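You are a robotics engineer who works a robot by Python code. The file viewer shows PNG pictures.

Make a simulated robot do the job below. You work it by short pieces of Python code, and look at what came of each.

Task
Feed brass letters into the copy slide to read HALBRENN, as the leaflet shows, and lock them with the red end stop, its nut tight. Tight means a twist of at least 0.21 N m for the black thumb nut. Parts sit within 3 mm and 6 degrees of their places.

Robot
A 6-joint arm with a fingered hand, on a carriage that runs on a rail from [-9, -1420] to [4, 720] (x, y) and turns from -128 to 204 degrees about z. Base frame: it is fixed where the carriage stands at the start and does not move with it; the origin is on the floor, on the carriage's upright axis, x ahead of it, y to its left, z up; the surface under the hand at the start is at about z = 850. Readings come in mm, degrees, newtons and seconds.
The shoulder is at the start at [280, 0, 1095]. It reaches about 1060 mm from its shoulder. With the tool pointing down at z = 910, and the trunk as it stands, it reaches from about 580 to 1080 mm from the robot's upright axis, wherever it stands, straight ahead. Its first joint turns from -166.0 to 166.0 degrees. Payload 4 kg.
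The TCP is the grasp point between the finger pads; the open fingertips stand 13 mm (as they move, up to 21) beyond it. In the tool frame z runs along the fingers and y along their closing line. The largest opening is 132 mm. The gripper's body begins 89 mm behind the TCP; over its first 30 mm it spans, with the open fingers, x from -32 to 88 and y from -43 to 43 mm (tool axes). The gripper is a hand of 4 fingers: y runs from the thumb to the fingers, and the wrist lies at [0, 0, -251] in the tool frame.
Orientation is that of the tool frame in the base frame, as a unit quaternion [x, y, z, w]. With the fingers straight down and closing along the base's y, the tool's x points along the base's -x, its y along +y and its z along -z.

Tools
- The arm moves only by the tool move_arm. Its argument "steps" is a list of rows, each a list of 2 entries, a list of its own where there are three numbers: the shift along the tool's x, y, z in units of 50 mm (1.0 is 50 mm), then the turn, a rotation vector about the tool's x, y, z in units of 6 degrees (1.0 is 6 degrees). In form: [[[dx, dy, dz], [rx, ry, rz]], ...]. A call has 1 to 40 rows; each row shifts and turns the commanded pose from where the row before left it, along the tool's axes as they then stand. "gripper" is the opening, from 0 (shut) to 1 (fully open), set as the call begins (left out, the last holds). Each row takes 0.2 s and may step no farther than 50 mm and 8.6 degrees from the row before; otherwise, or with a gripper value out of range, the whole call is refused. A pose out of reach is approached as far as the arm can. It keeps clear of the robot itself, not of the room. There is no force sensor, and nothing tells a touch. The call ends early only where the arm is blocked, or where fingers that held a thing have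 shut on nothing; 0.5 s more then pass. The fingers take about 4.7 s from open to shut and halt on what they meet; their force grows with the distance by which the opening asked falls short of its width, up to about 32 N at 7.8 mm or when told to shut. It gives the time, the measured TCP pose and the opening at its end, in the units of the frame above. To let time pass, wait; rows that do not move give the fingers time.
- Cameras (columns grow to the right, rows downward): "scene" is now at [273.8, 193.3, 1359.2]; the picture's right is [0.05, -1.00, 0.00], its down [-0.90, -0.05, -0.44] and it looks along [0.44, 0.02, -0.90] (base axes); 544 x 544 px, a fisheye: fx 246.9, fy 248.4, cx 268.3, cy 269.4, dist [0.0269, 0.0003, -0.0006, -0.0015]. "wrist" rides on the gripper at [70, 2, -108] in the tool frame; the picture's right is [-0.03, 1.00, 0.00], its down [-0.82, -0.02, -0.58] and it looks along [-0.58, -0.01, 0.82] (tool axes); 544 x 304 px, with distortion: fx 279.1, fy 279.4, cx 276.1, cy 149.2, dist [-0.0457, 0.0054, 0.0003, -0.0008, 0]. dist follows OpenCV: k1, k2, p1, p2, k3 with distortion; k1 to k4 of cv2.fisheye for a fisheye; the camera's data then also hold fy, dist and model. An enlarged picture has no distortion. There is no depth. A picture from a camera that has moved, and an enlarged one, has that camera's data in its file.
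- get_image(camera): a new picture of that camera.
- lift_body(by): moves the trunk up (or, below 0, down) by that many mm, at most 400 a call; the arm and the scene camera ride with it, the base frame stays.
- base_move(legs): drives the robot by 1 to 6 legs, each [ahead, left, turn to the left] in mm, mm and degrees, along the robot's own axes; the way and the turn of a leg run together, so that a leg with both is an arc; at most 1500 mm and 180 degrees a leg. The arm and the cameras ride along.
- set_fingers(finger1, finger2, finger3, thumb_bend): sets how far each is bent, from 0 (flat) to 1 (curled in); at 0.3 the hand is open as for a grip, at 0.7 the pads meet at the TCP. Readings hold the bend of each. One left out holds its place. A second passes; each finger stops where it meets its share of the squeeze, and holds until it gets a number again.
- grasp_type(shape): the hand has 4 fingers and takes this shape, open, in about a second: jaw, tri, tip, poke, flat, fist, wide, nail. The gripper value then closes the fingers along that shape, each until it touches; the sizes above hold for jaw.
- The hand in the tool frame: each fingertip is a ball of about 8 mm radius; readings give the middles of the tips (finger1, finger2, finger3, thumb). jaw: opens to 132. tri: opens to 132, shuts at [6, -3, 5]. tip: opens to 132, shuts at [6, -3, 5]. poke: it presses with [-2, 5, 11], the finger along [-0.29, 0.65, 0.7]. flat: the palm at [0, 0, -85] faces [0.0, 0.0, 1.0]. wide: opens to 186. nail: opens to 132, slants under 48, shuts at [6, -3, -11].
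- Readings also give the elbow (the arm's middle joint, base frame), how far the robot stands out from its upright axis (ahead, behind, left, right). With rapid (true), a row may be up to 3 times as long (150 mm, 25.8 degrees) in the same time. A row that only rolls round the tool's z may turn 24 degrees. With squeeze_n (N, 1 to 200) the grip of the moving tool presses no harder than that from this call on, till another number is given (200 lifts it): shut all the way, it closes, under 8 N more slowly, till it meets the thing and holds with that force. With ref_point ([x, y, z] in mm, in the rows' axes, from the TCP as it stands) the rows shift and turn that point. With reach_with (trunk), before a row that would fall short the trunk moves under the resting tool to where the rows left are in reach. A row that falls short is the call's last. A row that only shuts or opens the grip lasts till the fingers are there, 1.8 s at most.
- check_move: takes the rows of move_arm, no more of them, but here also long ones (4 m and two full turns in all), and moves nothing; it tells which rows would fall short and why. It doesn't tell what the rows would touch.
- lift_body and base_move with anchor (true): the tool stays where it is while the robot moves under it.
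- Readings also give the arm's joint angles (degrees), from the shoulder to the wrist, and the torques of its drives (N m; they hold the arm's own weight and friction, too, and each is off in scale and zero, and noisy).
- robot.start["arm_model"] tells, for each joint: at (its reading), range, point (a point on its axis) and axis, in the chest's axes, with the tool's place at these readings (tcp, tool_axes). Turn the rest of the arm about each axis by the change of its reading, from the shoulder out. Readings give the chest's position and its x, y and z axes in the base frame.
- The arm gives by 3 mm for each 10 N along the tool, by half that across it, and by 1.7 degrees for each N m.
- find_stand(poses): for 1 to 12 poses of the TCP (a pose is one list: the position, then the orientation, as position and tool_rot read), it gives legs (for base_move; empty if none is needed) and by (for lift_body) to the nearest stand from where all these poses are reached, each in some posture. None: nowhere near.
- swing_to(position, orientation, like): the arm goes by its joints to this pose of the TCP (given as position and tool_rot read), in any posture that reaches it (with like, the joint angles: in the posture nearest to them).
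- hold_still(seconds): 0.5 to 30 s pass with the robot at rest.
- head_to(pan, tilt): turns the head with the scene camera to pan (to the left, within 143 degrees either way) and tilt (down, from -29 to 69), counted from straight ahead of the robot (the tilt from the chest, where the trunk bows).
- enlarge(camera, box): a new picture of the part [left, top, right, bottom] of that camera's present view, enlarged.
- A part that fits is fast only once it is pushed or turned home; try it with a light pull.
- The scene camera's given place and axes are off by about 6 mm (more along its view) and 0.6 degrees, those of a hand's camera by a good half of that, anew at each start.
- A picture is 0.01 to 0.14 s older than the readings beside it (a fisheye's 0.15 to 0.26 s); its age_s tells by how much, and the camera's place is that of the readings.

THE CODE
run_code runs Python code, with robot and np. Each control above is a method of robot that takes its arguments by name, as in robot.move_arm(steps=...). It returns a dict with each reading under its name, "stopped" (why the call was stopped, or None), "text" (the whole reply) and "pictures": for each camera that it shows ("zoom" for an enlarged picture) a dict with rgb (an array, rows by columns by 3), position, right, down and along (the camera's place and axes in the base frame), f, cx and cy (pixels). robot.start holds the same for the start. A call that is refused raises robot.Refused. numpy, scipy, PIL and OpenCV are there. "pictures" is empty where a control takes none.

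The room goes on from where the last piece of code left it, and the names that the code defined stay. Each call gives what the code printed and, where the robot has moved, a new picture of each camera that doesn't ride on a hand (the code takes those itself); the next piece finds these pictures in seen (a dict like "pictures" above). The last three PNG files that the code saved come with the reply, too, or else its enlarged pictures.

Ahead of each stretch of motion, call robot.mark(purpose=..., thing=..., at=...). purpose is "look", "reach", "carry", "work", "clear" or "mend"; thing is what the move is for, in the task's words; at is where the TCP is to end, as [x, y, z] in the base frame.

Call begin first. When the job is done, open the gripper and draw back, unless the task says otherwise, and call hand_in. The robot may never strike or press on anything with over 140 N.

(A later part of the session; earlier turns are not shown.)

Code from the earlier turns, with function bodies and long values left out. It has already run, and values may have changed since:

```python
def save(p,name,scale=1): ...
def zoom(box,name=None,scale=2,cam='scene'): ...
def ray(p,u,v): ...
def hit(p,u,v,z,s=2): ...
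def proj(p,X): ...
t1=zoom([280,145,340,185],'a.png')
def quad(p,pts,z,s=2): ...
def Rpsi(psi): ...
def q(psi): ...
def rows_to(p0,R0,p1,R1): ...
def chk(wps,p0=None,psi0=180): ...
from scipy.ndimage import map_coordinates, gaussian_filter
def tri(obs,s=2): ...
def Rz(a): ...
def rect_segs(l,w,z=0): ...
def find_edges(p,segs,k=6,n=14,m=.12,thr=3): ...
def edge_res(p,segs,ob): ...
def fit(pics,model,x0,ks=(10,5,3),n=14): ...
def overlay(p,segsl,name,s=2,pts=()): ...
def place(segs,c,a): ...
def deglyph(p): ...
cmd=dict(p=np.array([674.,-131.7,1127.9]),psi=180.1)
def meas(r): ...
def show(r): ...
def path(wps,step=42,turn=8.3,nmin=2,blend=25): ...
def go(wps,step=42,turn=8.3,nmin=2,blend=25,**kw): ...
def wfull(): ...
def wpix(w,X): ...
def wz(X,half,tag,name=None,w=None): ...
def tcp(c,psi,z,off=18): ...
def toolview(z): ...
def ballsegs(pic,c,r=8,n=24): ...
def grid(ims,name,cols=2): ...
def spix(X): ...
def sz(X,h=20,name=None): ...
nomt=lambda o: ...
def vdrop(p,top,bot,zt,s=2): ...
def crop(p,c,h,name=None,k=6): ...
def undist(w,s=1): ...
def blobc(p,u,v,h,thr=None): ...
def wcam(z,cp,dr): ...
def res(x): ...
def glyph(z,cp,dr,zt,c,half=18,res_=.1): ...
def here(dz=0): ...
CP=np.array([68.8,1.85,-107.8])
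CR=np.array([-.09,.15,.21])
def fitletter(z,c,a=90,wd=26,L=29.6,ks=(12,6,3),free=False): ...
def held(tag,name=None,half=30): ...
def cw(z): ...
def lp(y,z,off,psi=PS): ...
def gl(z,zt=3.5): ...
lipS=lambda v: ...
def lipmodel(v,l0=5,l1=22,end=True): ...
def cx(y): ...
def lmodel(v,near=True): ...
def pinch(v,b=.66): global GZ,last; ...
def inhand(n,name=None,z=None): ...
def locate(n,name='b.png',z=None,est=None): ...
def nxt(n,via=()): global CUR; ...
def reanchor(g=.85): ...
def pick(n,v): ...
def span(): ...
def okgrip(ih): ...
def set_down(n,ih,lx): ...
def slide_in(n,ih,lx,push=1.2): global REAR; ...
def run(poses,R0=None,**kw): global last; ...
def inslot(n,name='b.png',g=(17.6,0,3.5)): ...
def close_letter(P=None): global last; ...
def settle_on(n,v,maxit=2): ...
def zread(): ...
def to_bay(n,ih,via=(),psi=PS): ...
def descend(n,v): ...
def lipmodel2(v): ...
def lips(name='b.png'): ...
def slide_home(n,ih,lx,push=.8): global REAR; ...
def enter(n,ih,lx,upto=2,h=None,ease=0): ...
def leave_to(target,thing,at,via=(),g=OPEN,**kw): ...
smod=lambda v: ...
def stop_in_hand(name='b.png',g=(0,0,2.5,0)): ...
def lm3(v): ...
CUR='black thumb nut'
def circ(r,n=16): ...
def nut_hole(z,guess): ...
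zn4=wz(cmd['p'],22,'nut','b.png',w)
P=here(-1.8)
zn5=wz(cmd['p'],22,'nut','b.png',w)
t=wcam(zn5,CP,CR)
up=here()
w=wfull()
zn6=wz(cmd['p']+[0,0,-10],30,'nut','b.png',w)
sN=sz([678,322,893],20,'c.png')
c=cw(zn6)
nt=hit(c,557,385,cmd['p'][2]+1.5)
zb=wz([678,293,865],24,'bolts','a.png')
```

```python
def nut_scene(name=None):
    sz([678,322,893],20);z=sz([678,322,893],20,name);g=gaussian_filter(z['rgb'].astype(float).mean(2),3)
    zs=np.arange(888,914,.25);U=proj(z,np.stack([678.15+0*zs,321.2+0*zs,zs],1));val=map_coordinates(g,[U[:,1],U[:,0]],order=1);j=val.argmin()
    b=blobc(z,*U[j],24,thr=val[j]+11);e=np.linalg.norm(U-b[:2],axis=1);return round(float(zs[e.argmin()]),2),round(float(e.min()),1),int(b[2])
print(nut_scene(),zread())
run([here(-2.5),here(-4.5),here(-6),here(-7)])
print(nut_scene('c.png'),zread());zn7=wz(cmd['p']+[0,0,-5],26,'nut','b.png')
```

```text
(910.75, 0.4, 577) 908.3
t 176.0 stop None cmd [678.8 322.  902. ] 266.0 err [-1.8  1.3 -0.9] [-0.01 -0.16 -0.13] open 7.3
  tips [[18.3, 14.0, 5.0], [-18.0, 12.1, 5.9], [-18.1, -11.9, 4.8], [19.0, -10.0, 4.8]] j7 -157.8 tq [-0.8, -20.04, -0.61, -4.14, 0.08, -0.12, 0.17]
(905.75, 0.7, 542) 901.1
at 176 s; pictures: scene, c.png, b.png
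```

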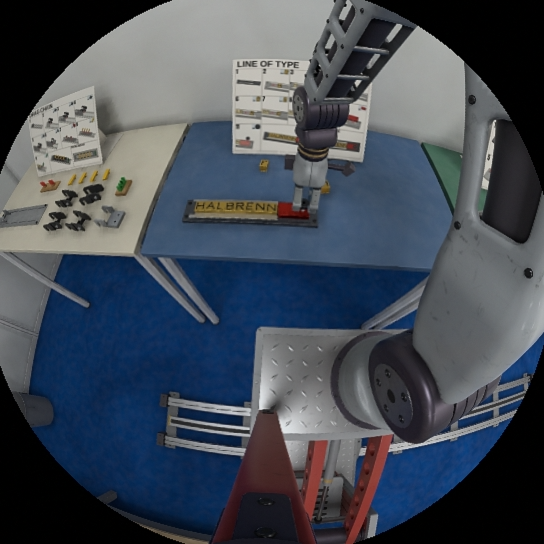

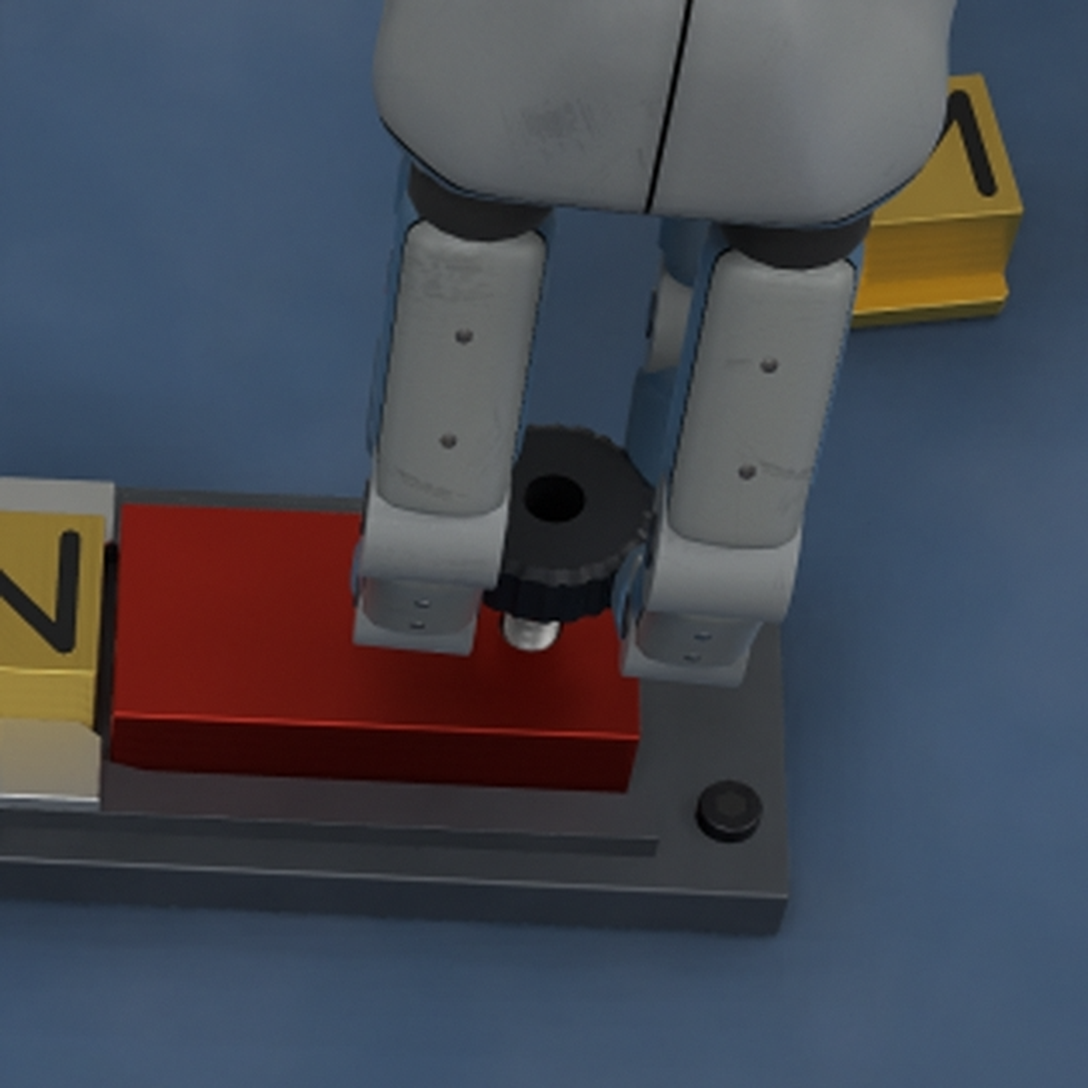

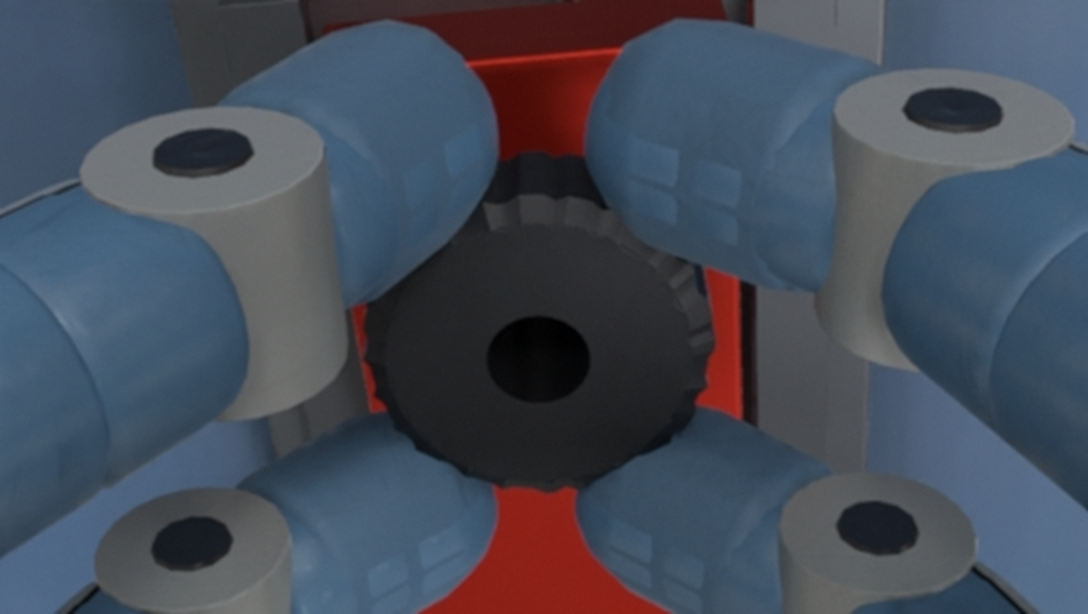

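```python
def nut_tool(name=None,z=None):
    z=z or wz(cmd['p']+[0,0,-3],22,'nut',name);t=wcam(z,CP,CR);g=gaussian_filter(z['rgb'].astype(float).mean(2),8);u,v_=proj(t,[0,0,-1.5]).astype(int);h=40
    a=g[v_-h:v_+h,u-h:u+h];j=np.unravel_index(a.argmin(),a.shape);b=blobc(z,j[1]+u-h,j[0]+v_-h,70,thr=(a.min()+np.percentile(a,85))/2)
    return hit(t,*b[:2],-1.5,1),b[2]
print(nut_tool(z=zn5),nut_tool(z=zn6),nut_tool(z=zn7),nut_tool(),nut_scene())
crop(t1,(256,700),60,'a.png',8)
print([hit(t1,257,668,zt) for zt in (869,)],hit(t1,250,783,853),hit(t1,210,765,853),hit(t1,290,768,853))
```

```text
(array([-0.39,  0.11, -1.5 ]), np.int64(2389)) (array([-0.65,  0.37, -1.5 ]), np.int64(1409)) (array([ 0.14,  0.1 , -1.5 ]), np.int64(1760)) (array([ 0.12,  0.09, -1.5 ]), np.int64(2379)) (905.75, 0.7, 544)
[array([838.17, 144.15, 869.  ])] [828.17 143.72 853.  ] [832.17 150.78 853.  ] [832.17 136.68 853.  ]
at 176 s; pictures: a.png
```

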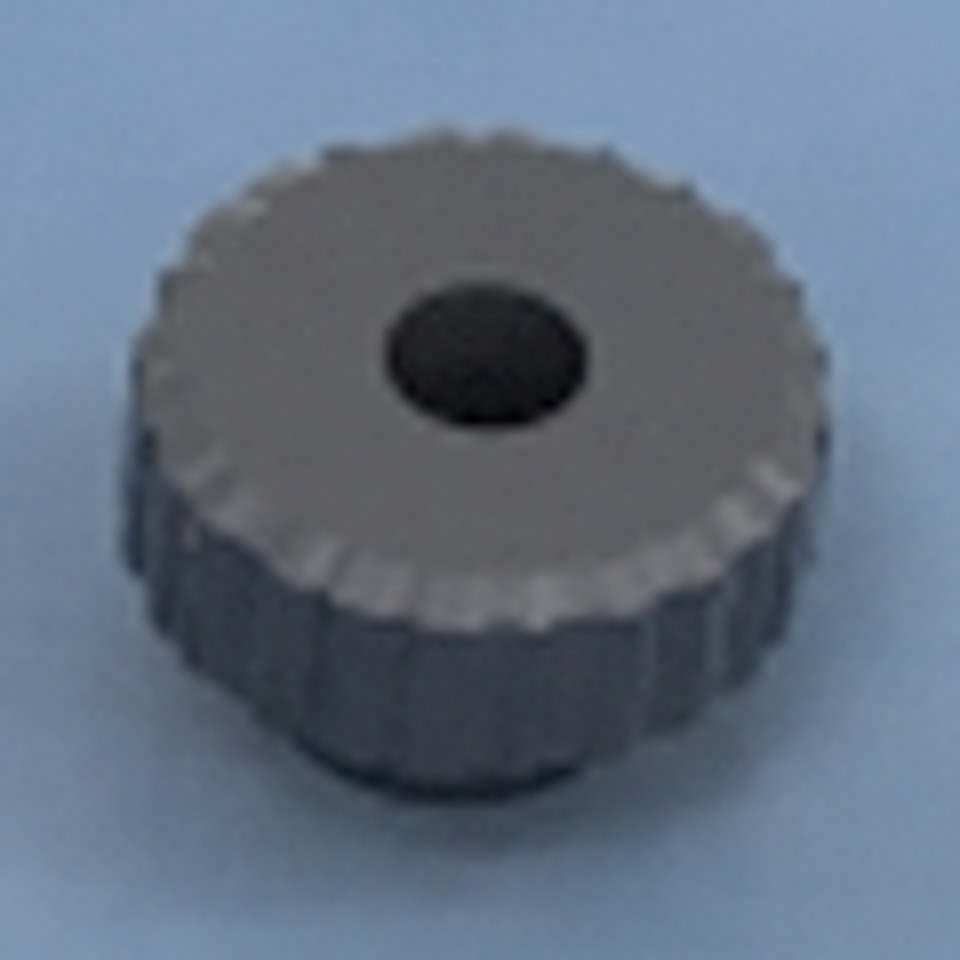

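```python
run([here(-1.8),here(-3)])
print(nut_tool('b.png'),nut_scene(),nut_scene('c.png'),zread())
```

```text
t 176.7 stop None cmd [678.8 322.  899. ] 266.0 err [-1.7 -0.4 -1.5] [-0.01 -0.16 -0.13] open 6.7
  tips [[18.3, 14.0, 5.0], [-18.0, 12.1, 5.9], [-18.1, -11.9, 4.8], [19.0, -10.0, 4.8]] j7 -158.0 tq [-0.5, -19.68, -0.48, -3.84, -0.13, -0.1, 0.18]
(array([ 0.02,  0.96, -1.5 ]), np.int64(2331)) (901.75, 0.4, 579) (901.75, 0.4, 577) 898.1999999999999
at 177 s; pictures: scene, b.png, c.png
```

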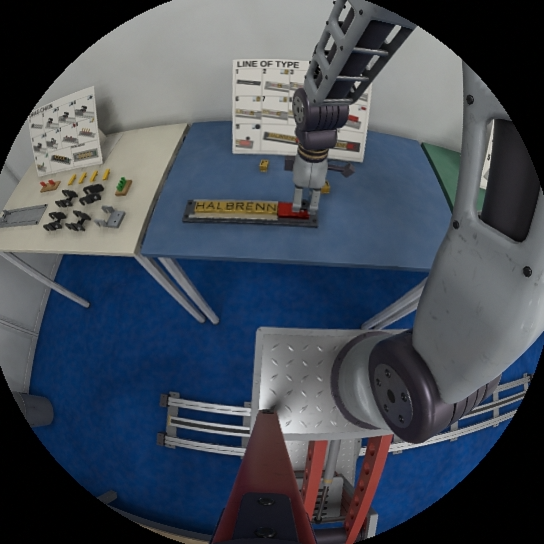

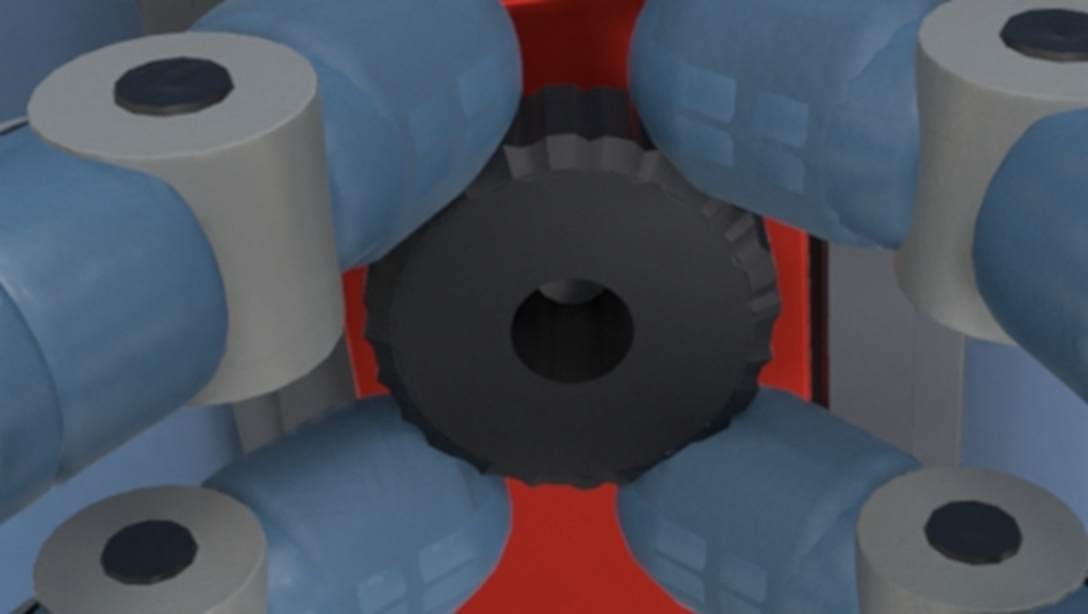

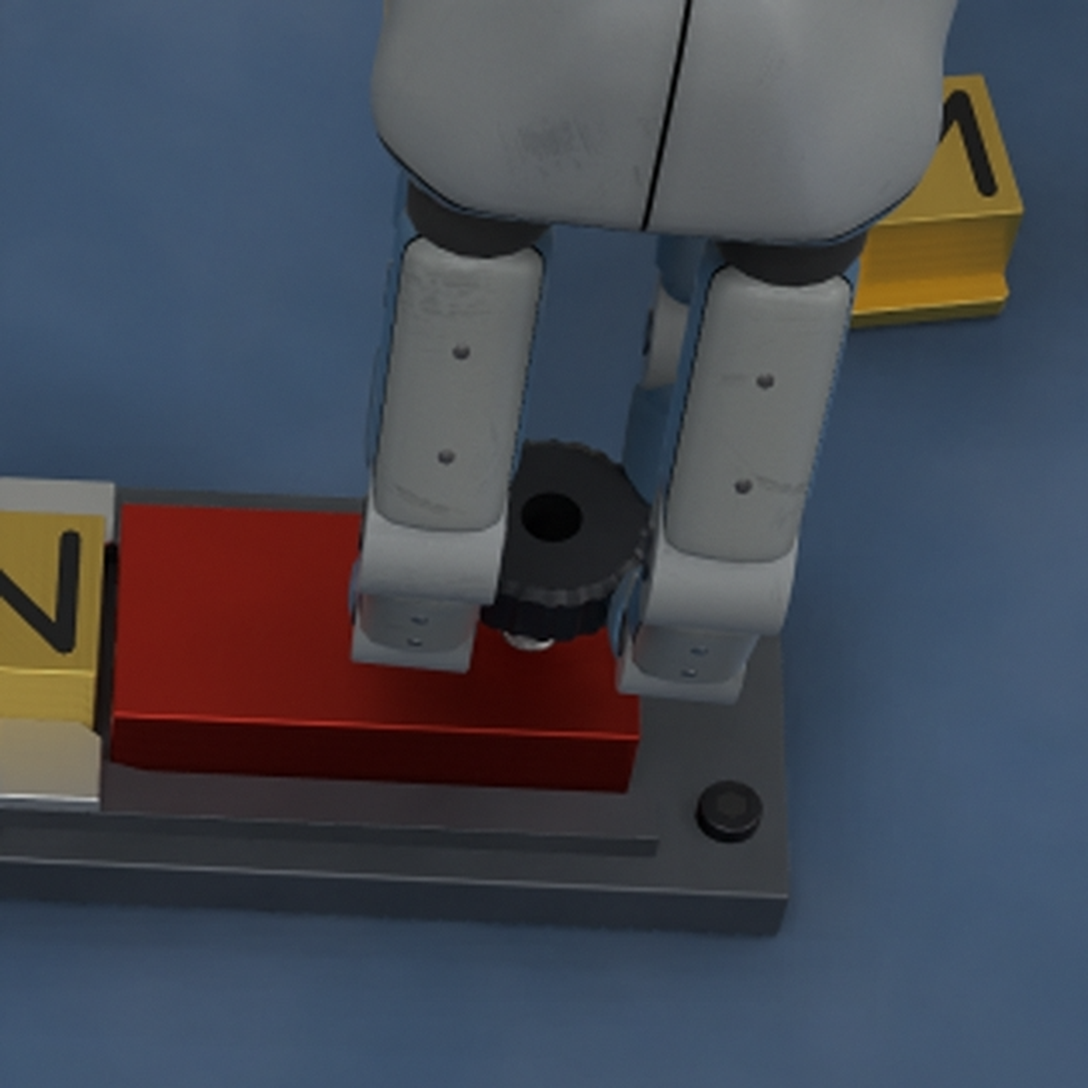

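```python
P=np.array(here())+[-.5,0,0,0];run([P+[0,0,-2,0],P+[0,0,-3.8,0],P+[0,0,-5,0]])
print(nut_tool('b.png'),nut_scene(),nut_scene('c.png'),zread())
```

```text
t 177.4 stop None cmd [678.3 322.  894. ] 266.0 err [-0.7  0.2 -0.3] [-0.01 -0.16 -0.13] open 6.7
  tips [[18.3, 14.0, 5.0], [-18.0, 12.1, 5.9], [-18.1, -11.9, 4.8], [19.0, -10.0, 4.8]] j7 -157.9 tq [-1.06, -19.17, -0.61, -3.26, -0.09, -0.05, 0.04]
(array([-2.73,  0.32, -1.5 ]), np.int64(2177)) (899.5, 0.5, 542) (899.5, 0.5, 543) 893.25
at 177 s; pictures: scene, b.png, c.png
```

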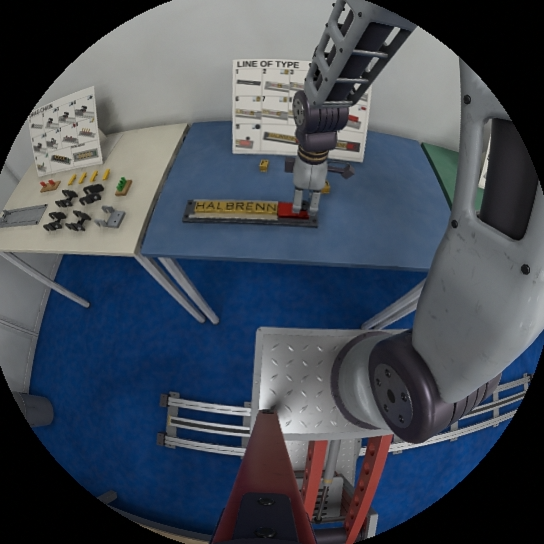

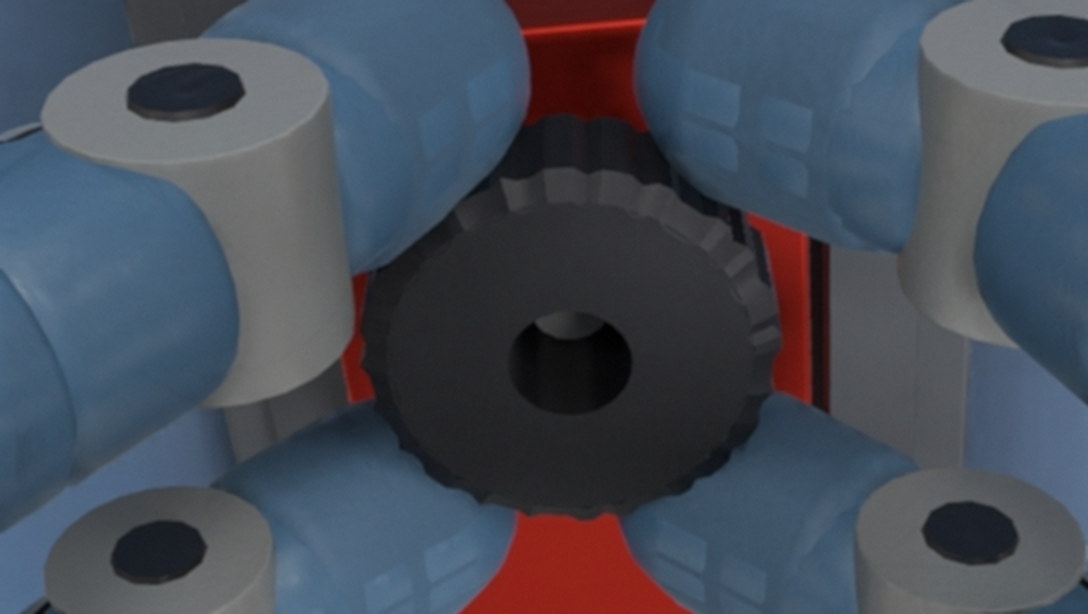

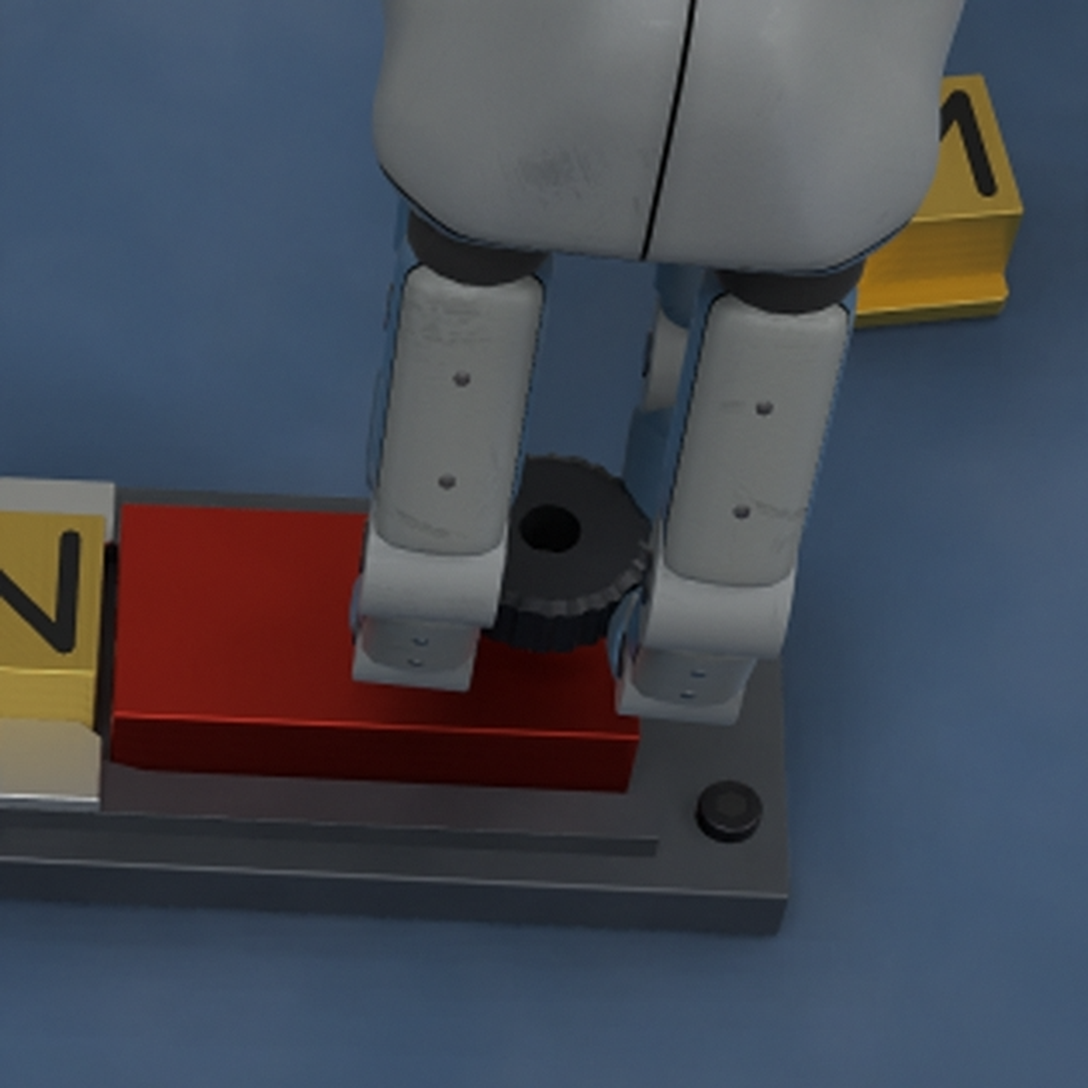

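```python
def roll(to,dz=0,turn=24,dxy=(0,0),**kw):
    P=np.array(here());T=P+[dxy[0],dxy[1],dz,0];T[3]=to
    n=int(np.ceil(abs(to-P[3])/turn+1));v=np.ones(n);v[0]=v[-1]=.5;u=np.cumsum(v)/v.sum()
    return run([P+(T-P)*k for k in u],rapid=True,**kw)
robot.mark(purpose='work',thing=CUR,at=[678.3,322,892])
roll(-58,dz=-.8,turn=20)
print(nut_tool('b.png'),nut_scene(),nut_scene('c.png'),zread())
```

```text
t 181.6 stop None cmd [678.3 322.  893.2] -58.0 err [ 0.2 -0.1  0.8] [-0.1   0.06 -0.15] open 5.7
  tips [[18.6, 11.4, 5.5], [-18.4, 12.5, 6.5], [-18.1, -11.9, 4.8], [19.0, -10.0, 4.8]] j7 165.9 tq [-0.41, -19.93, -0.75, -3.7, 0.08, -0.18, 0.15]
(array([-2.96,  0.92, -1.5 ]), np.int64(2175)) (899.0, 2.0, 436) (899.0, 1.9, 438) 893.85
at 182 s; pictures: scene, b.png, c.png
```

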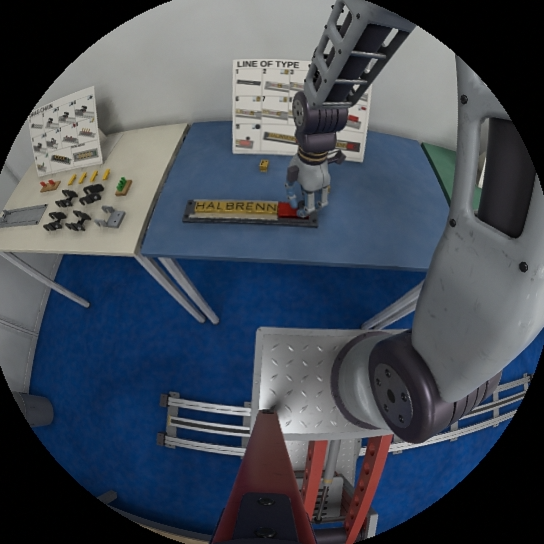

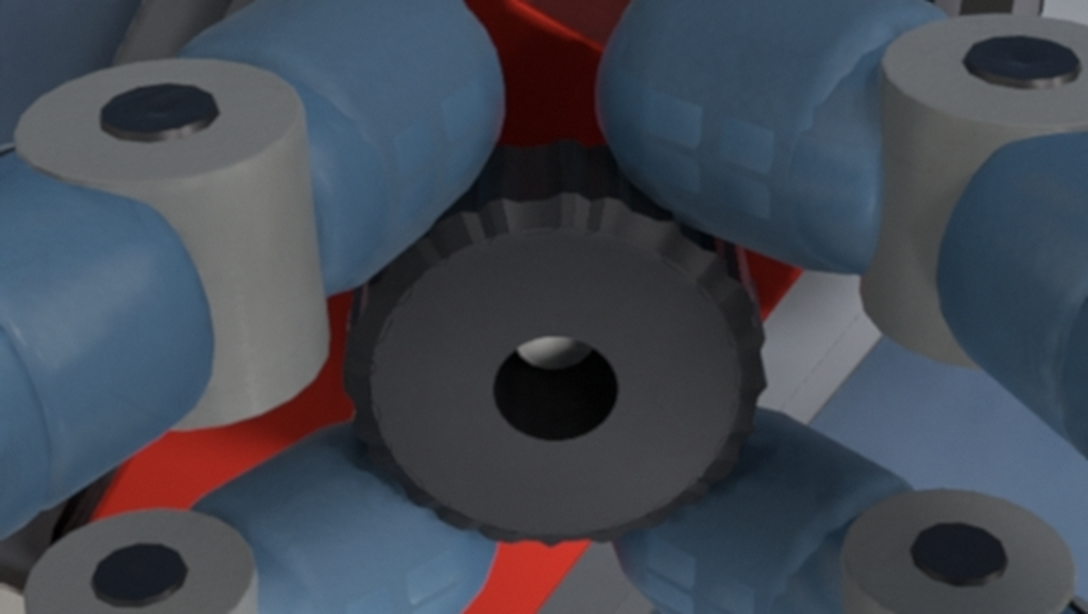

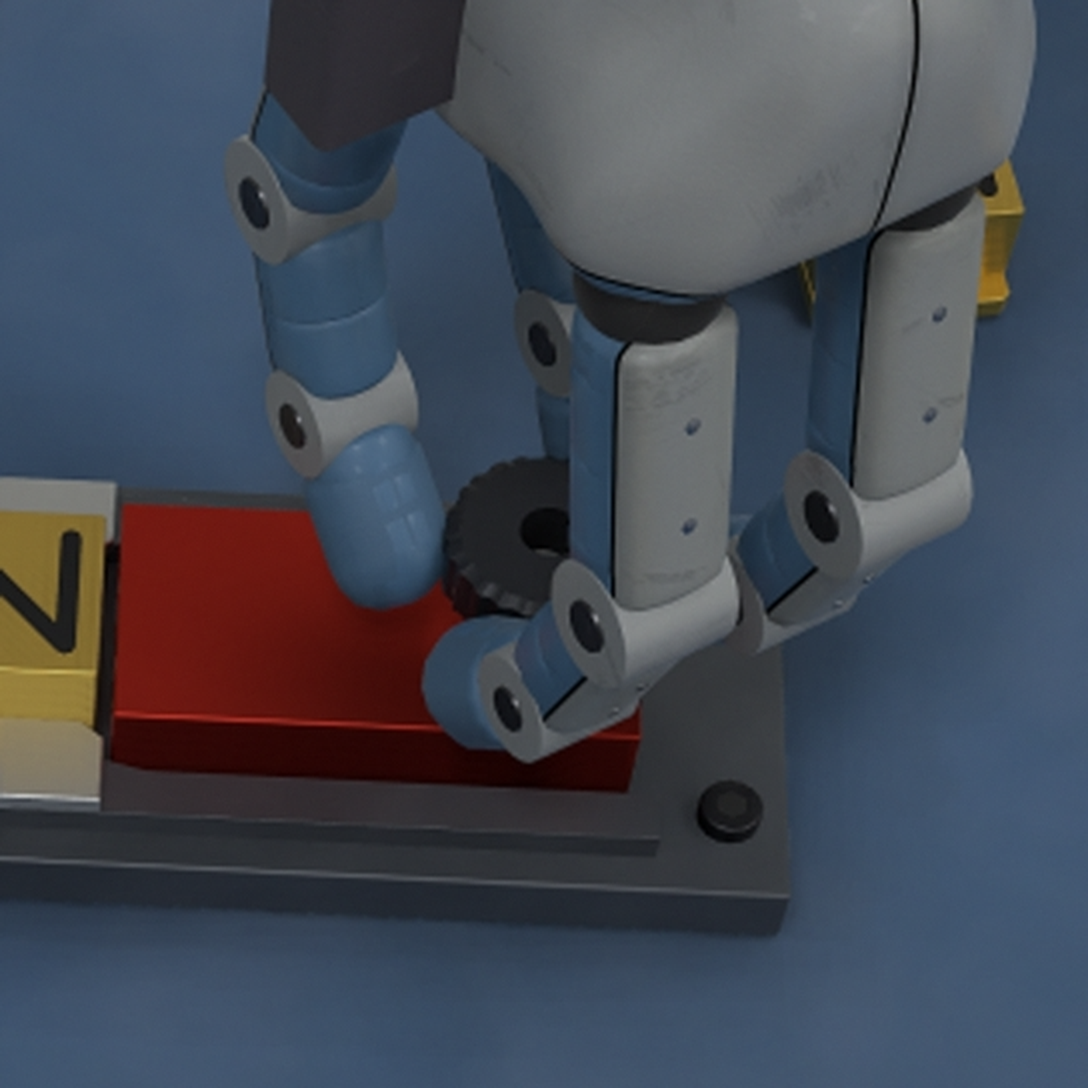

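```python
def roll(to,dz=0,turn=24,dxy=(0,0),wait=1,**kw):
    P=np.array(here());T=P+[dxy[0],dxy[1],dz,0];T[3]=to
    n=int(np.ceil(abs(to-P[3])/turn+1));v=np.ones(n);v[0]=v[-1]=.5;u=np.cumsum(v)/v.sum()
    return run([P]*wait+[P+(T-P)*k for k in u],rapid=True,**kw)
roll(270,dz=3.0,turn=25,gripper=24/132)
print(nut_tool('b.png'),nut_scene(),nut_scene('c.png'),zread())
```

```text
t 186.2 stop None cmd [678.3 322.  896.2] 270.0 err [-0.2 -0.3  1.2] [0.   0.   0.16] open 23.4
  tips [[18.6, 20.0, 4.4], [-18.3, 20.2, 4.7], [-17.7, -19.8, 5.2], [19.2, -20.3, 6.6]] j7 -162.5 tq [-1.47, -19.13, -0.65, -3.99, -0.05, -0.09, 0.23]
(array([-0.63,  0.97, -1.5 ]), np.int64(2061)) (899.0, 0.2, 523) (899.0, 0.1, 524) 896.8
at 186 s; pictures: scene, b.png, c.png
```

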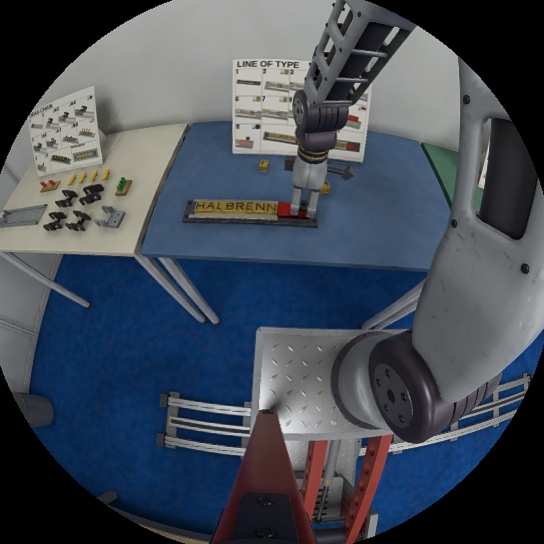

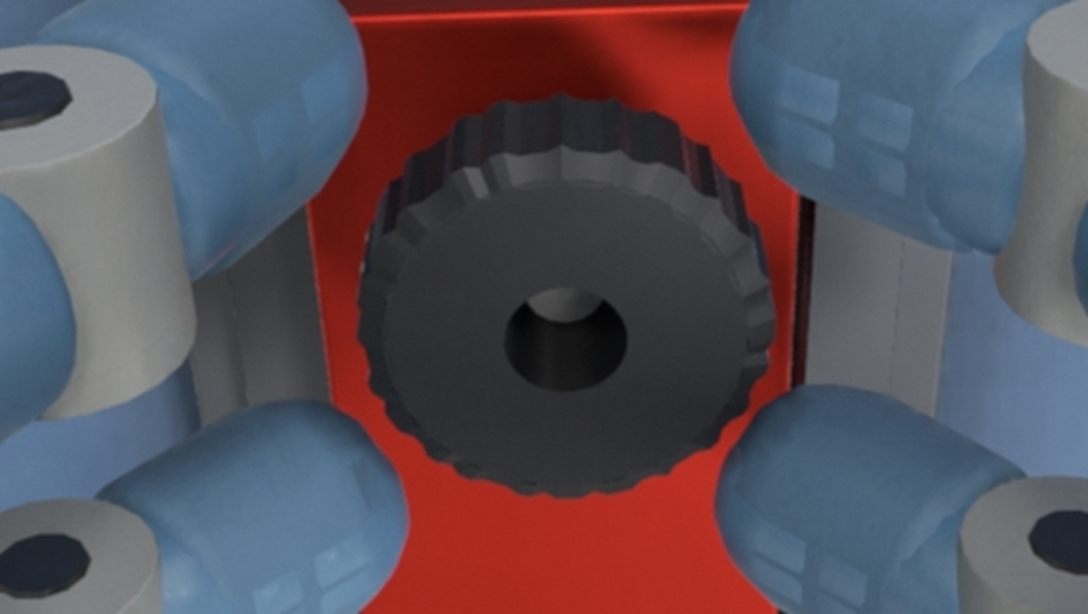

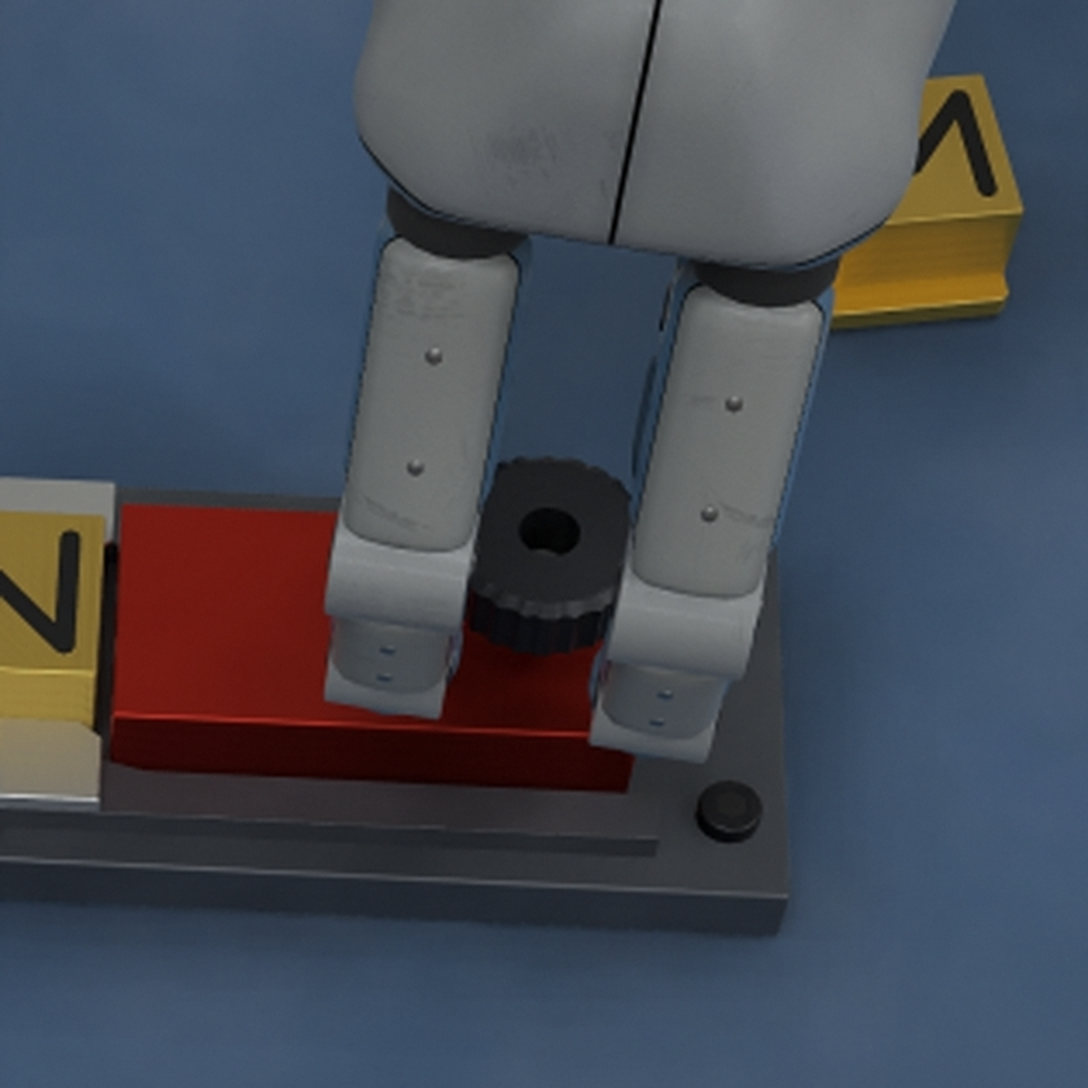

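```python
def nut_h(name=None):
    sz([678,322,893],20);z=sz([678,322,893],20,name);f=z['rgb'].astype(float);red=(f[...,0]-f[...,2])[300:360,262:280].mean(1)
    thr=(red[:10].mean()+red[-12:].mean()*.55)/2;j=np.argmax(red>thr);v_=300+j-1+(thr-red[j-1])/(red[j]-red[j-1]);return round(899-(v_-326.3)/2.2,2)
print(nut_h())
robot.mark(purpose='work',thing=CUR,at=[677.8,322,895])
roll(-60,dz=-1.1,dxy=(-.5,0),turn=24,wait=2,gripper=0,squeeze_n=16)
print(nut_tool('b.png'),zread());nut_h('c.png');
```

```text
899.16
t 191.0 stop None cmd [677.8 322.  895.1] -60.0 err [-1.9  1.1 -1.8] [ 0.02  0.26 -0.16] open 0.2
  tips [[18.2, 7.8, 5.2], [-17.3, 2.0, 2.2], [-17.6, -4.2, 2.1], [21.0, -1.1, 2.7]] j7 168.0 tq [-0.39, -20.78, -0.4, -7.1, -0.32, -1.04, 0.16]
(array([-0.65, -0.37, -1.5 ]), np.int64(1858)) 893.4999999999999
at 191 s; pictures: scene, b.png, c.png
```

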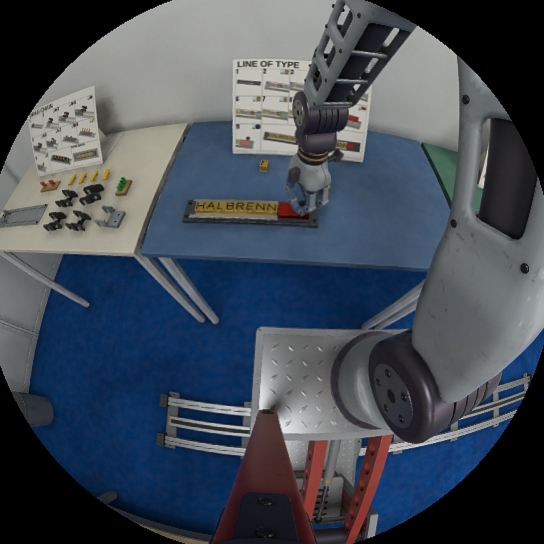

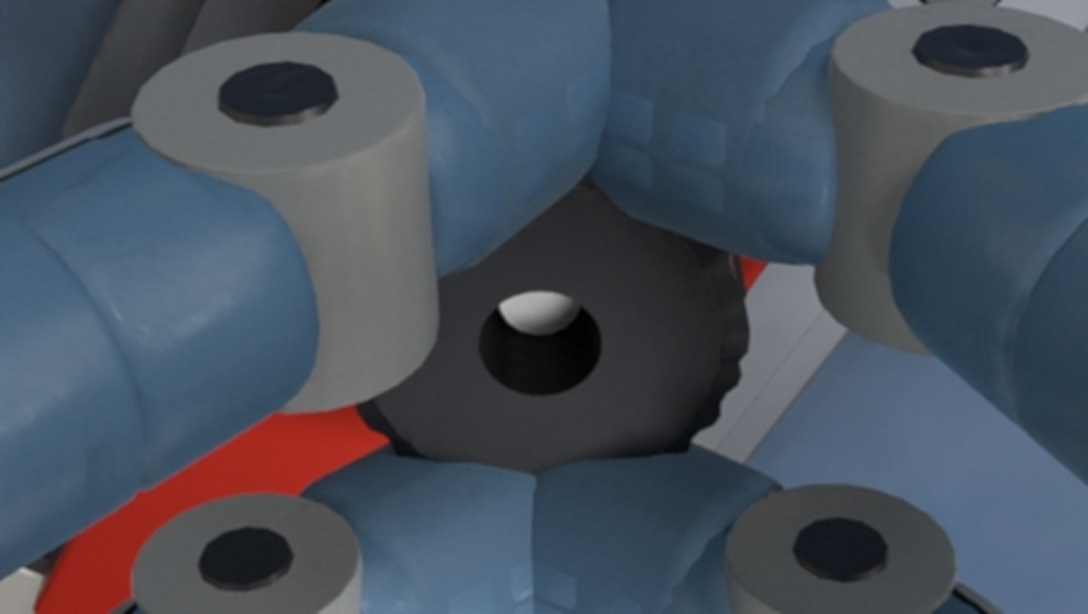

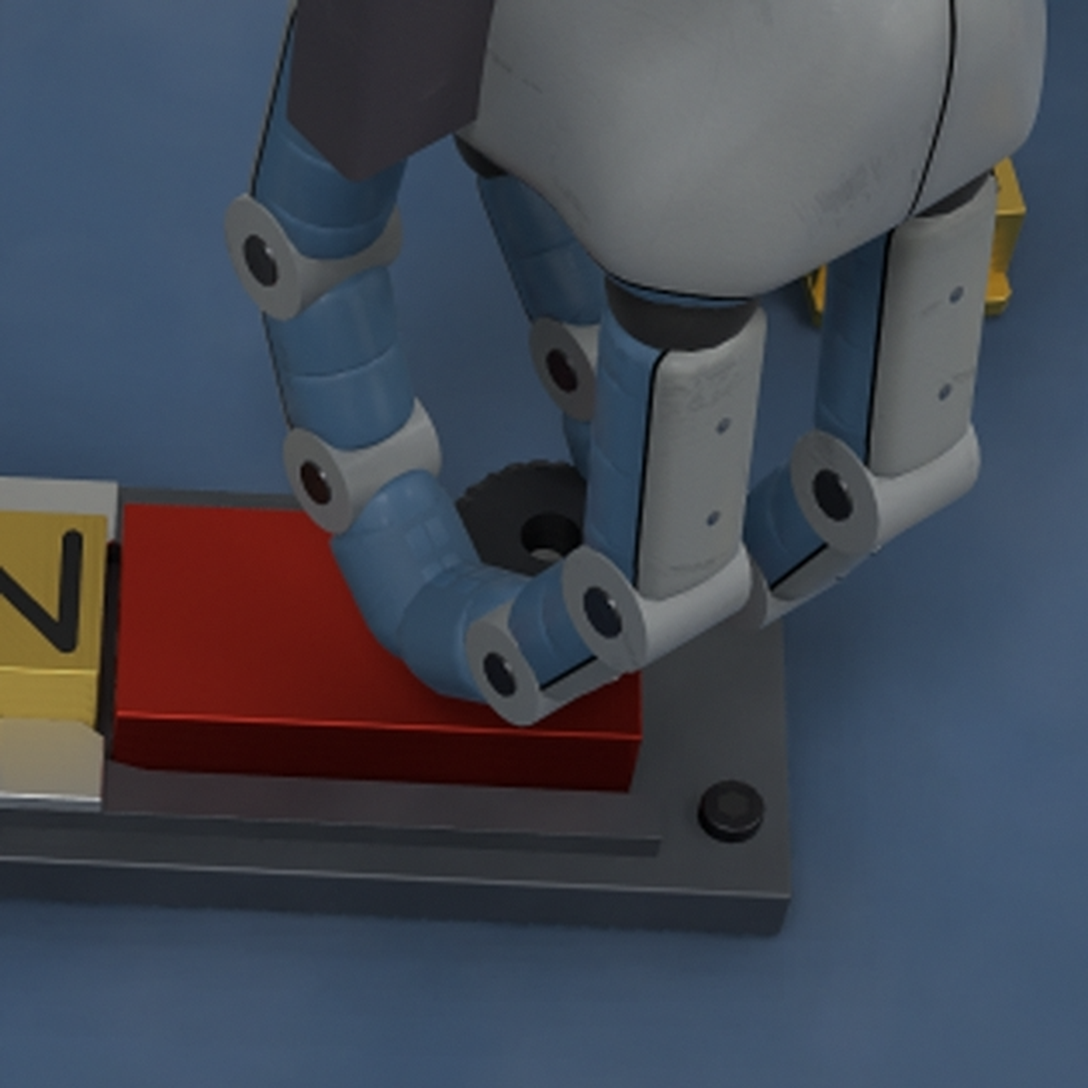

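```python
roll(270,dz=0,turn=25,gripper=24/132,wait=2)
print('H',nut_h('c.png'),nut_tool('a.png'),zread())
roll(-60,dz=-1.1,turn=24,wait=2,gripper=5/132,squeeze_n=16)
print(nut_tool('b.png'),zread())
```

```text
t 195.4 stop None cmd [677.8 322.  895.1] 270.0 err [ 0.1  0.1 -0.2] [0.   0.   0.32] open 24.6
  tips [[17.7, 19.7, 4.7], [-18.1, 20.9, 4.5], [-18.6, -20.1, 4.7], [17.7, -19.7, 5.0]] j7 -162.5 tq [-1.44, -18.58, -0.38, -4.09, -0.03, -0.2, 0.19]
H 897.96 (array([-0.68, -0.29, -1.5 ]), np.int64(1881)) 894.4
t 200.1 stop None cmd [677.8 322.  894. ] -60.0 err [-0.5  0.1 -0.9] [-0.1   0.06 -0.  ] open 6.3
  tips [[17.4, 9.0, 4.4], [-18.2, 7.6, 2.8], [-18.3, -7.6, 2.9], [18.7, -7.0, 3.7]] j7 168.3 tq [-1.1, -21.78, -0.17, -6.35, 0.01, -0.6, 0.18]
(array([-1.6 ,  0.54, -1.5 ]), np.int64(1706)) 893.0
at 200 s; pictures: scene, c.png, a.png, b.png
```

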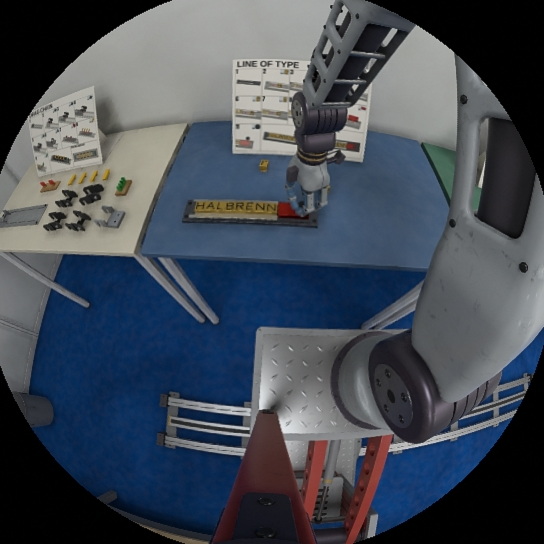

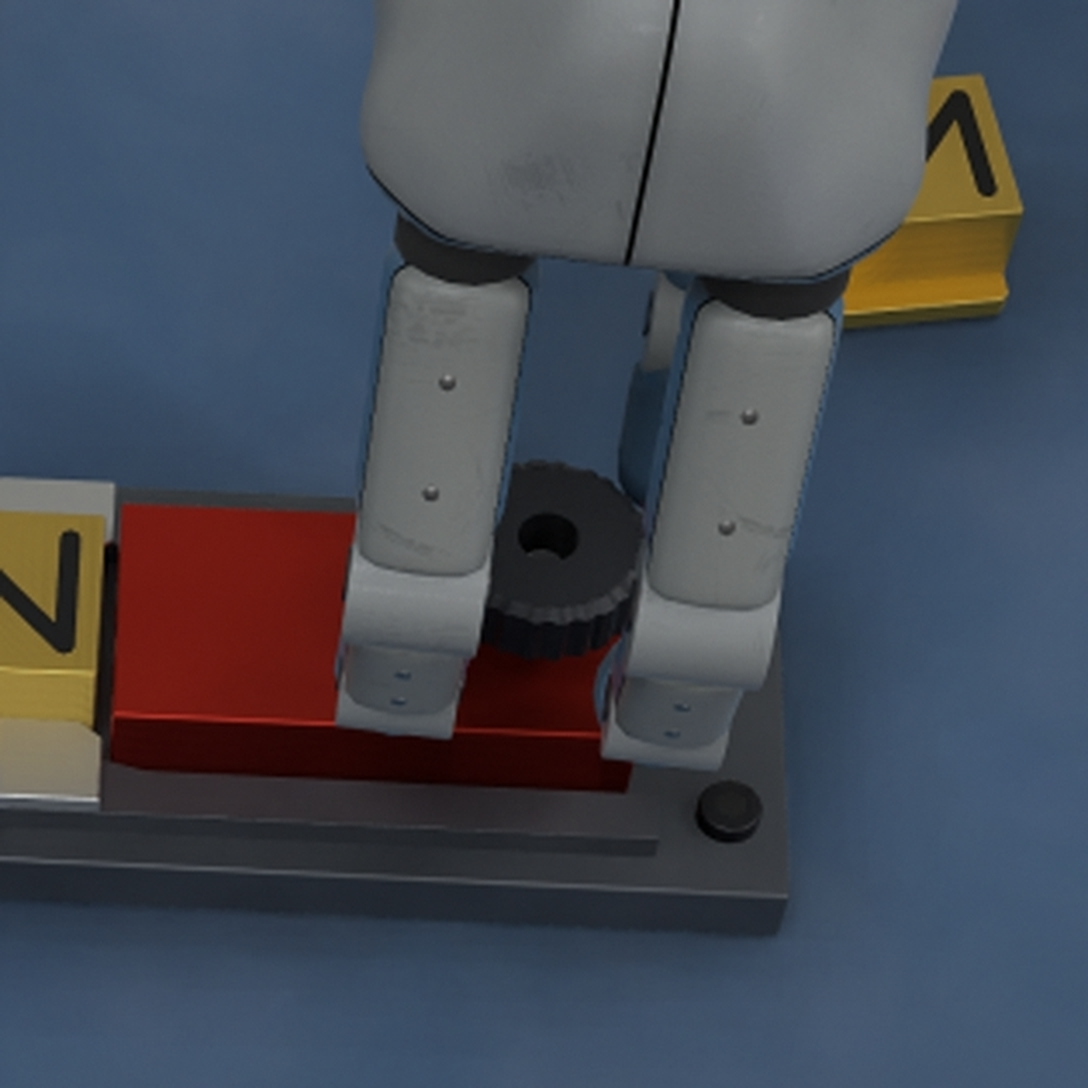

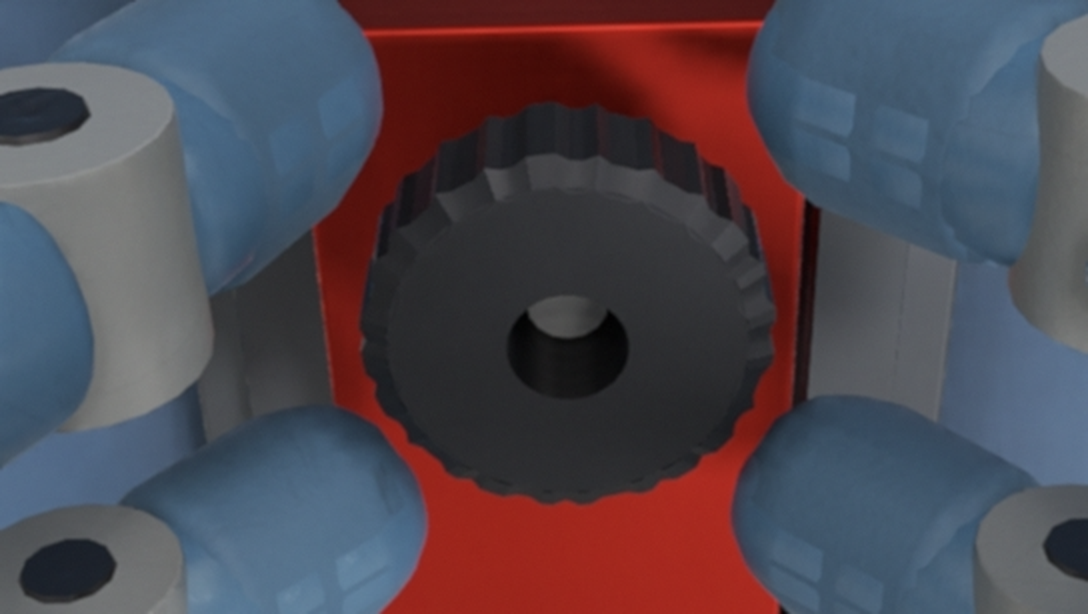

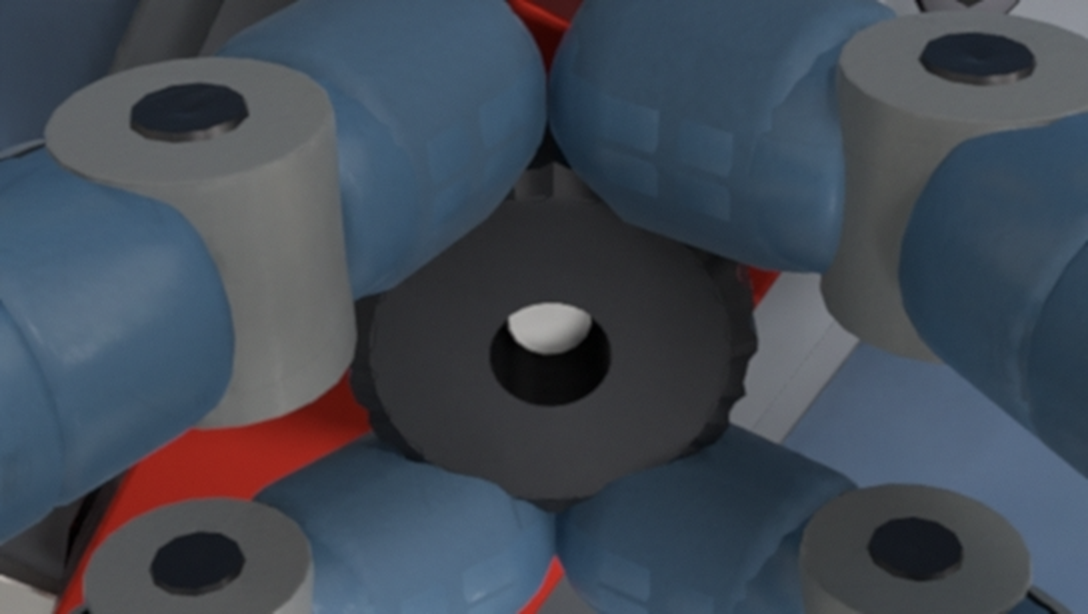

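```python
roll(270,dz=.7,turn=25,gripper=24/132,wait=2)
print('H',nut_h('c.png'),nut_tool('a.png'),zread())
roll(-60,dz=-1.15,turn=24,wait=2,gripper=5/132,squeeze_n=16)
print(nut_tool('b.png'),zread())
```

```text
t 204.6 stop None cmd [677.8 322.  894.7] 270.0 err [-0.6  0.8  1.6] [-0.   -0.16  0.16] open 24.5
  tips [[17.8, 20.0, 5.0], [-17.8, 20.2, 5.1], [-18.1, -20.0, 5.3], [17.8, -19.8, 5.3]] j7 -162.2 tq [-0.93, -19.11, -0.89, -3.57, -0.01, -0.17, 0.19]
H 896.86 (array([-0.04,  0.22, -1.5 ]), np.int64(1715)) 895.3
t 209.1 stop None cmd [677.8  322.   893.55] -60.0 err [ 0.2   0.2  -0.25] [-0.06 -0.1  -0.26] open 5.3
  tips [[17.5, 10.9, 5.0], [-18.3, 10.3, 5.3], [-18.0, -8.4, 4.3], [19.3, -9.0, 5.5]] j7 168.3 tq [-1.43, -20.14, -0.66, -5.15, -0.06, -0.76, 0.17]
(array([-0.13,  3.18, -1.5 ]), np.int64(13812)) 893.1
at 209 s; pictures: scene, c.png, a.png, b.png
```

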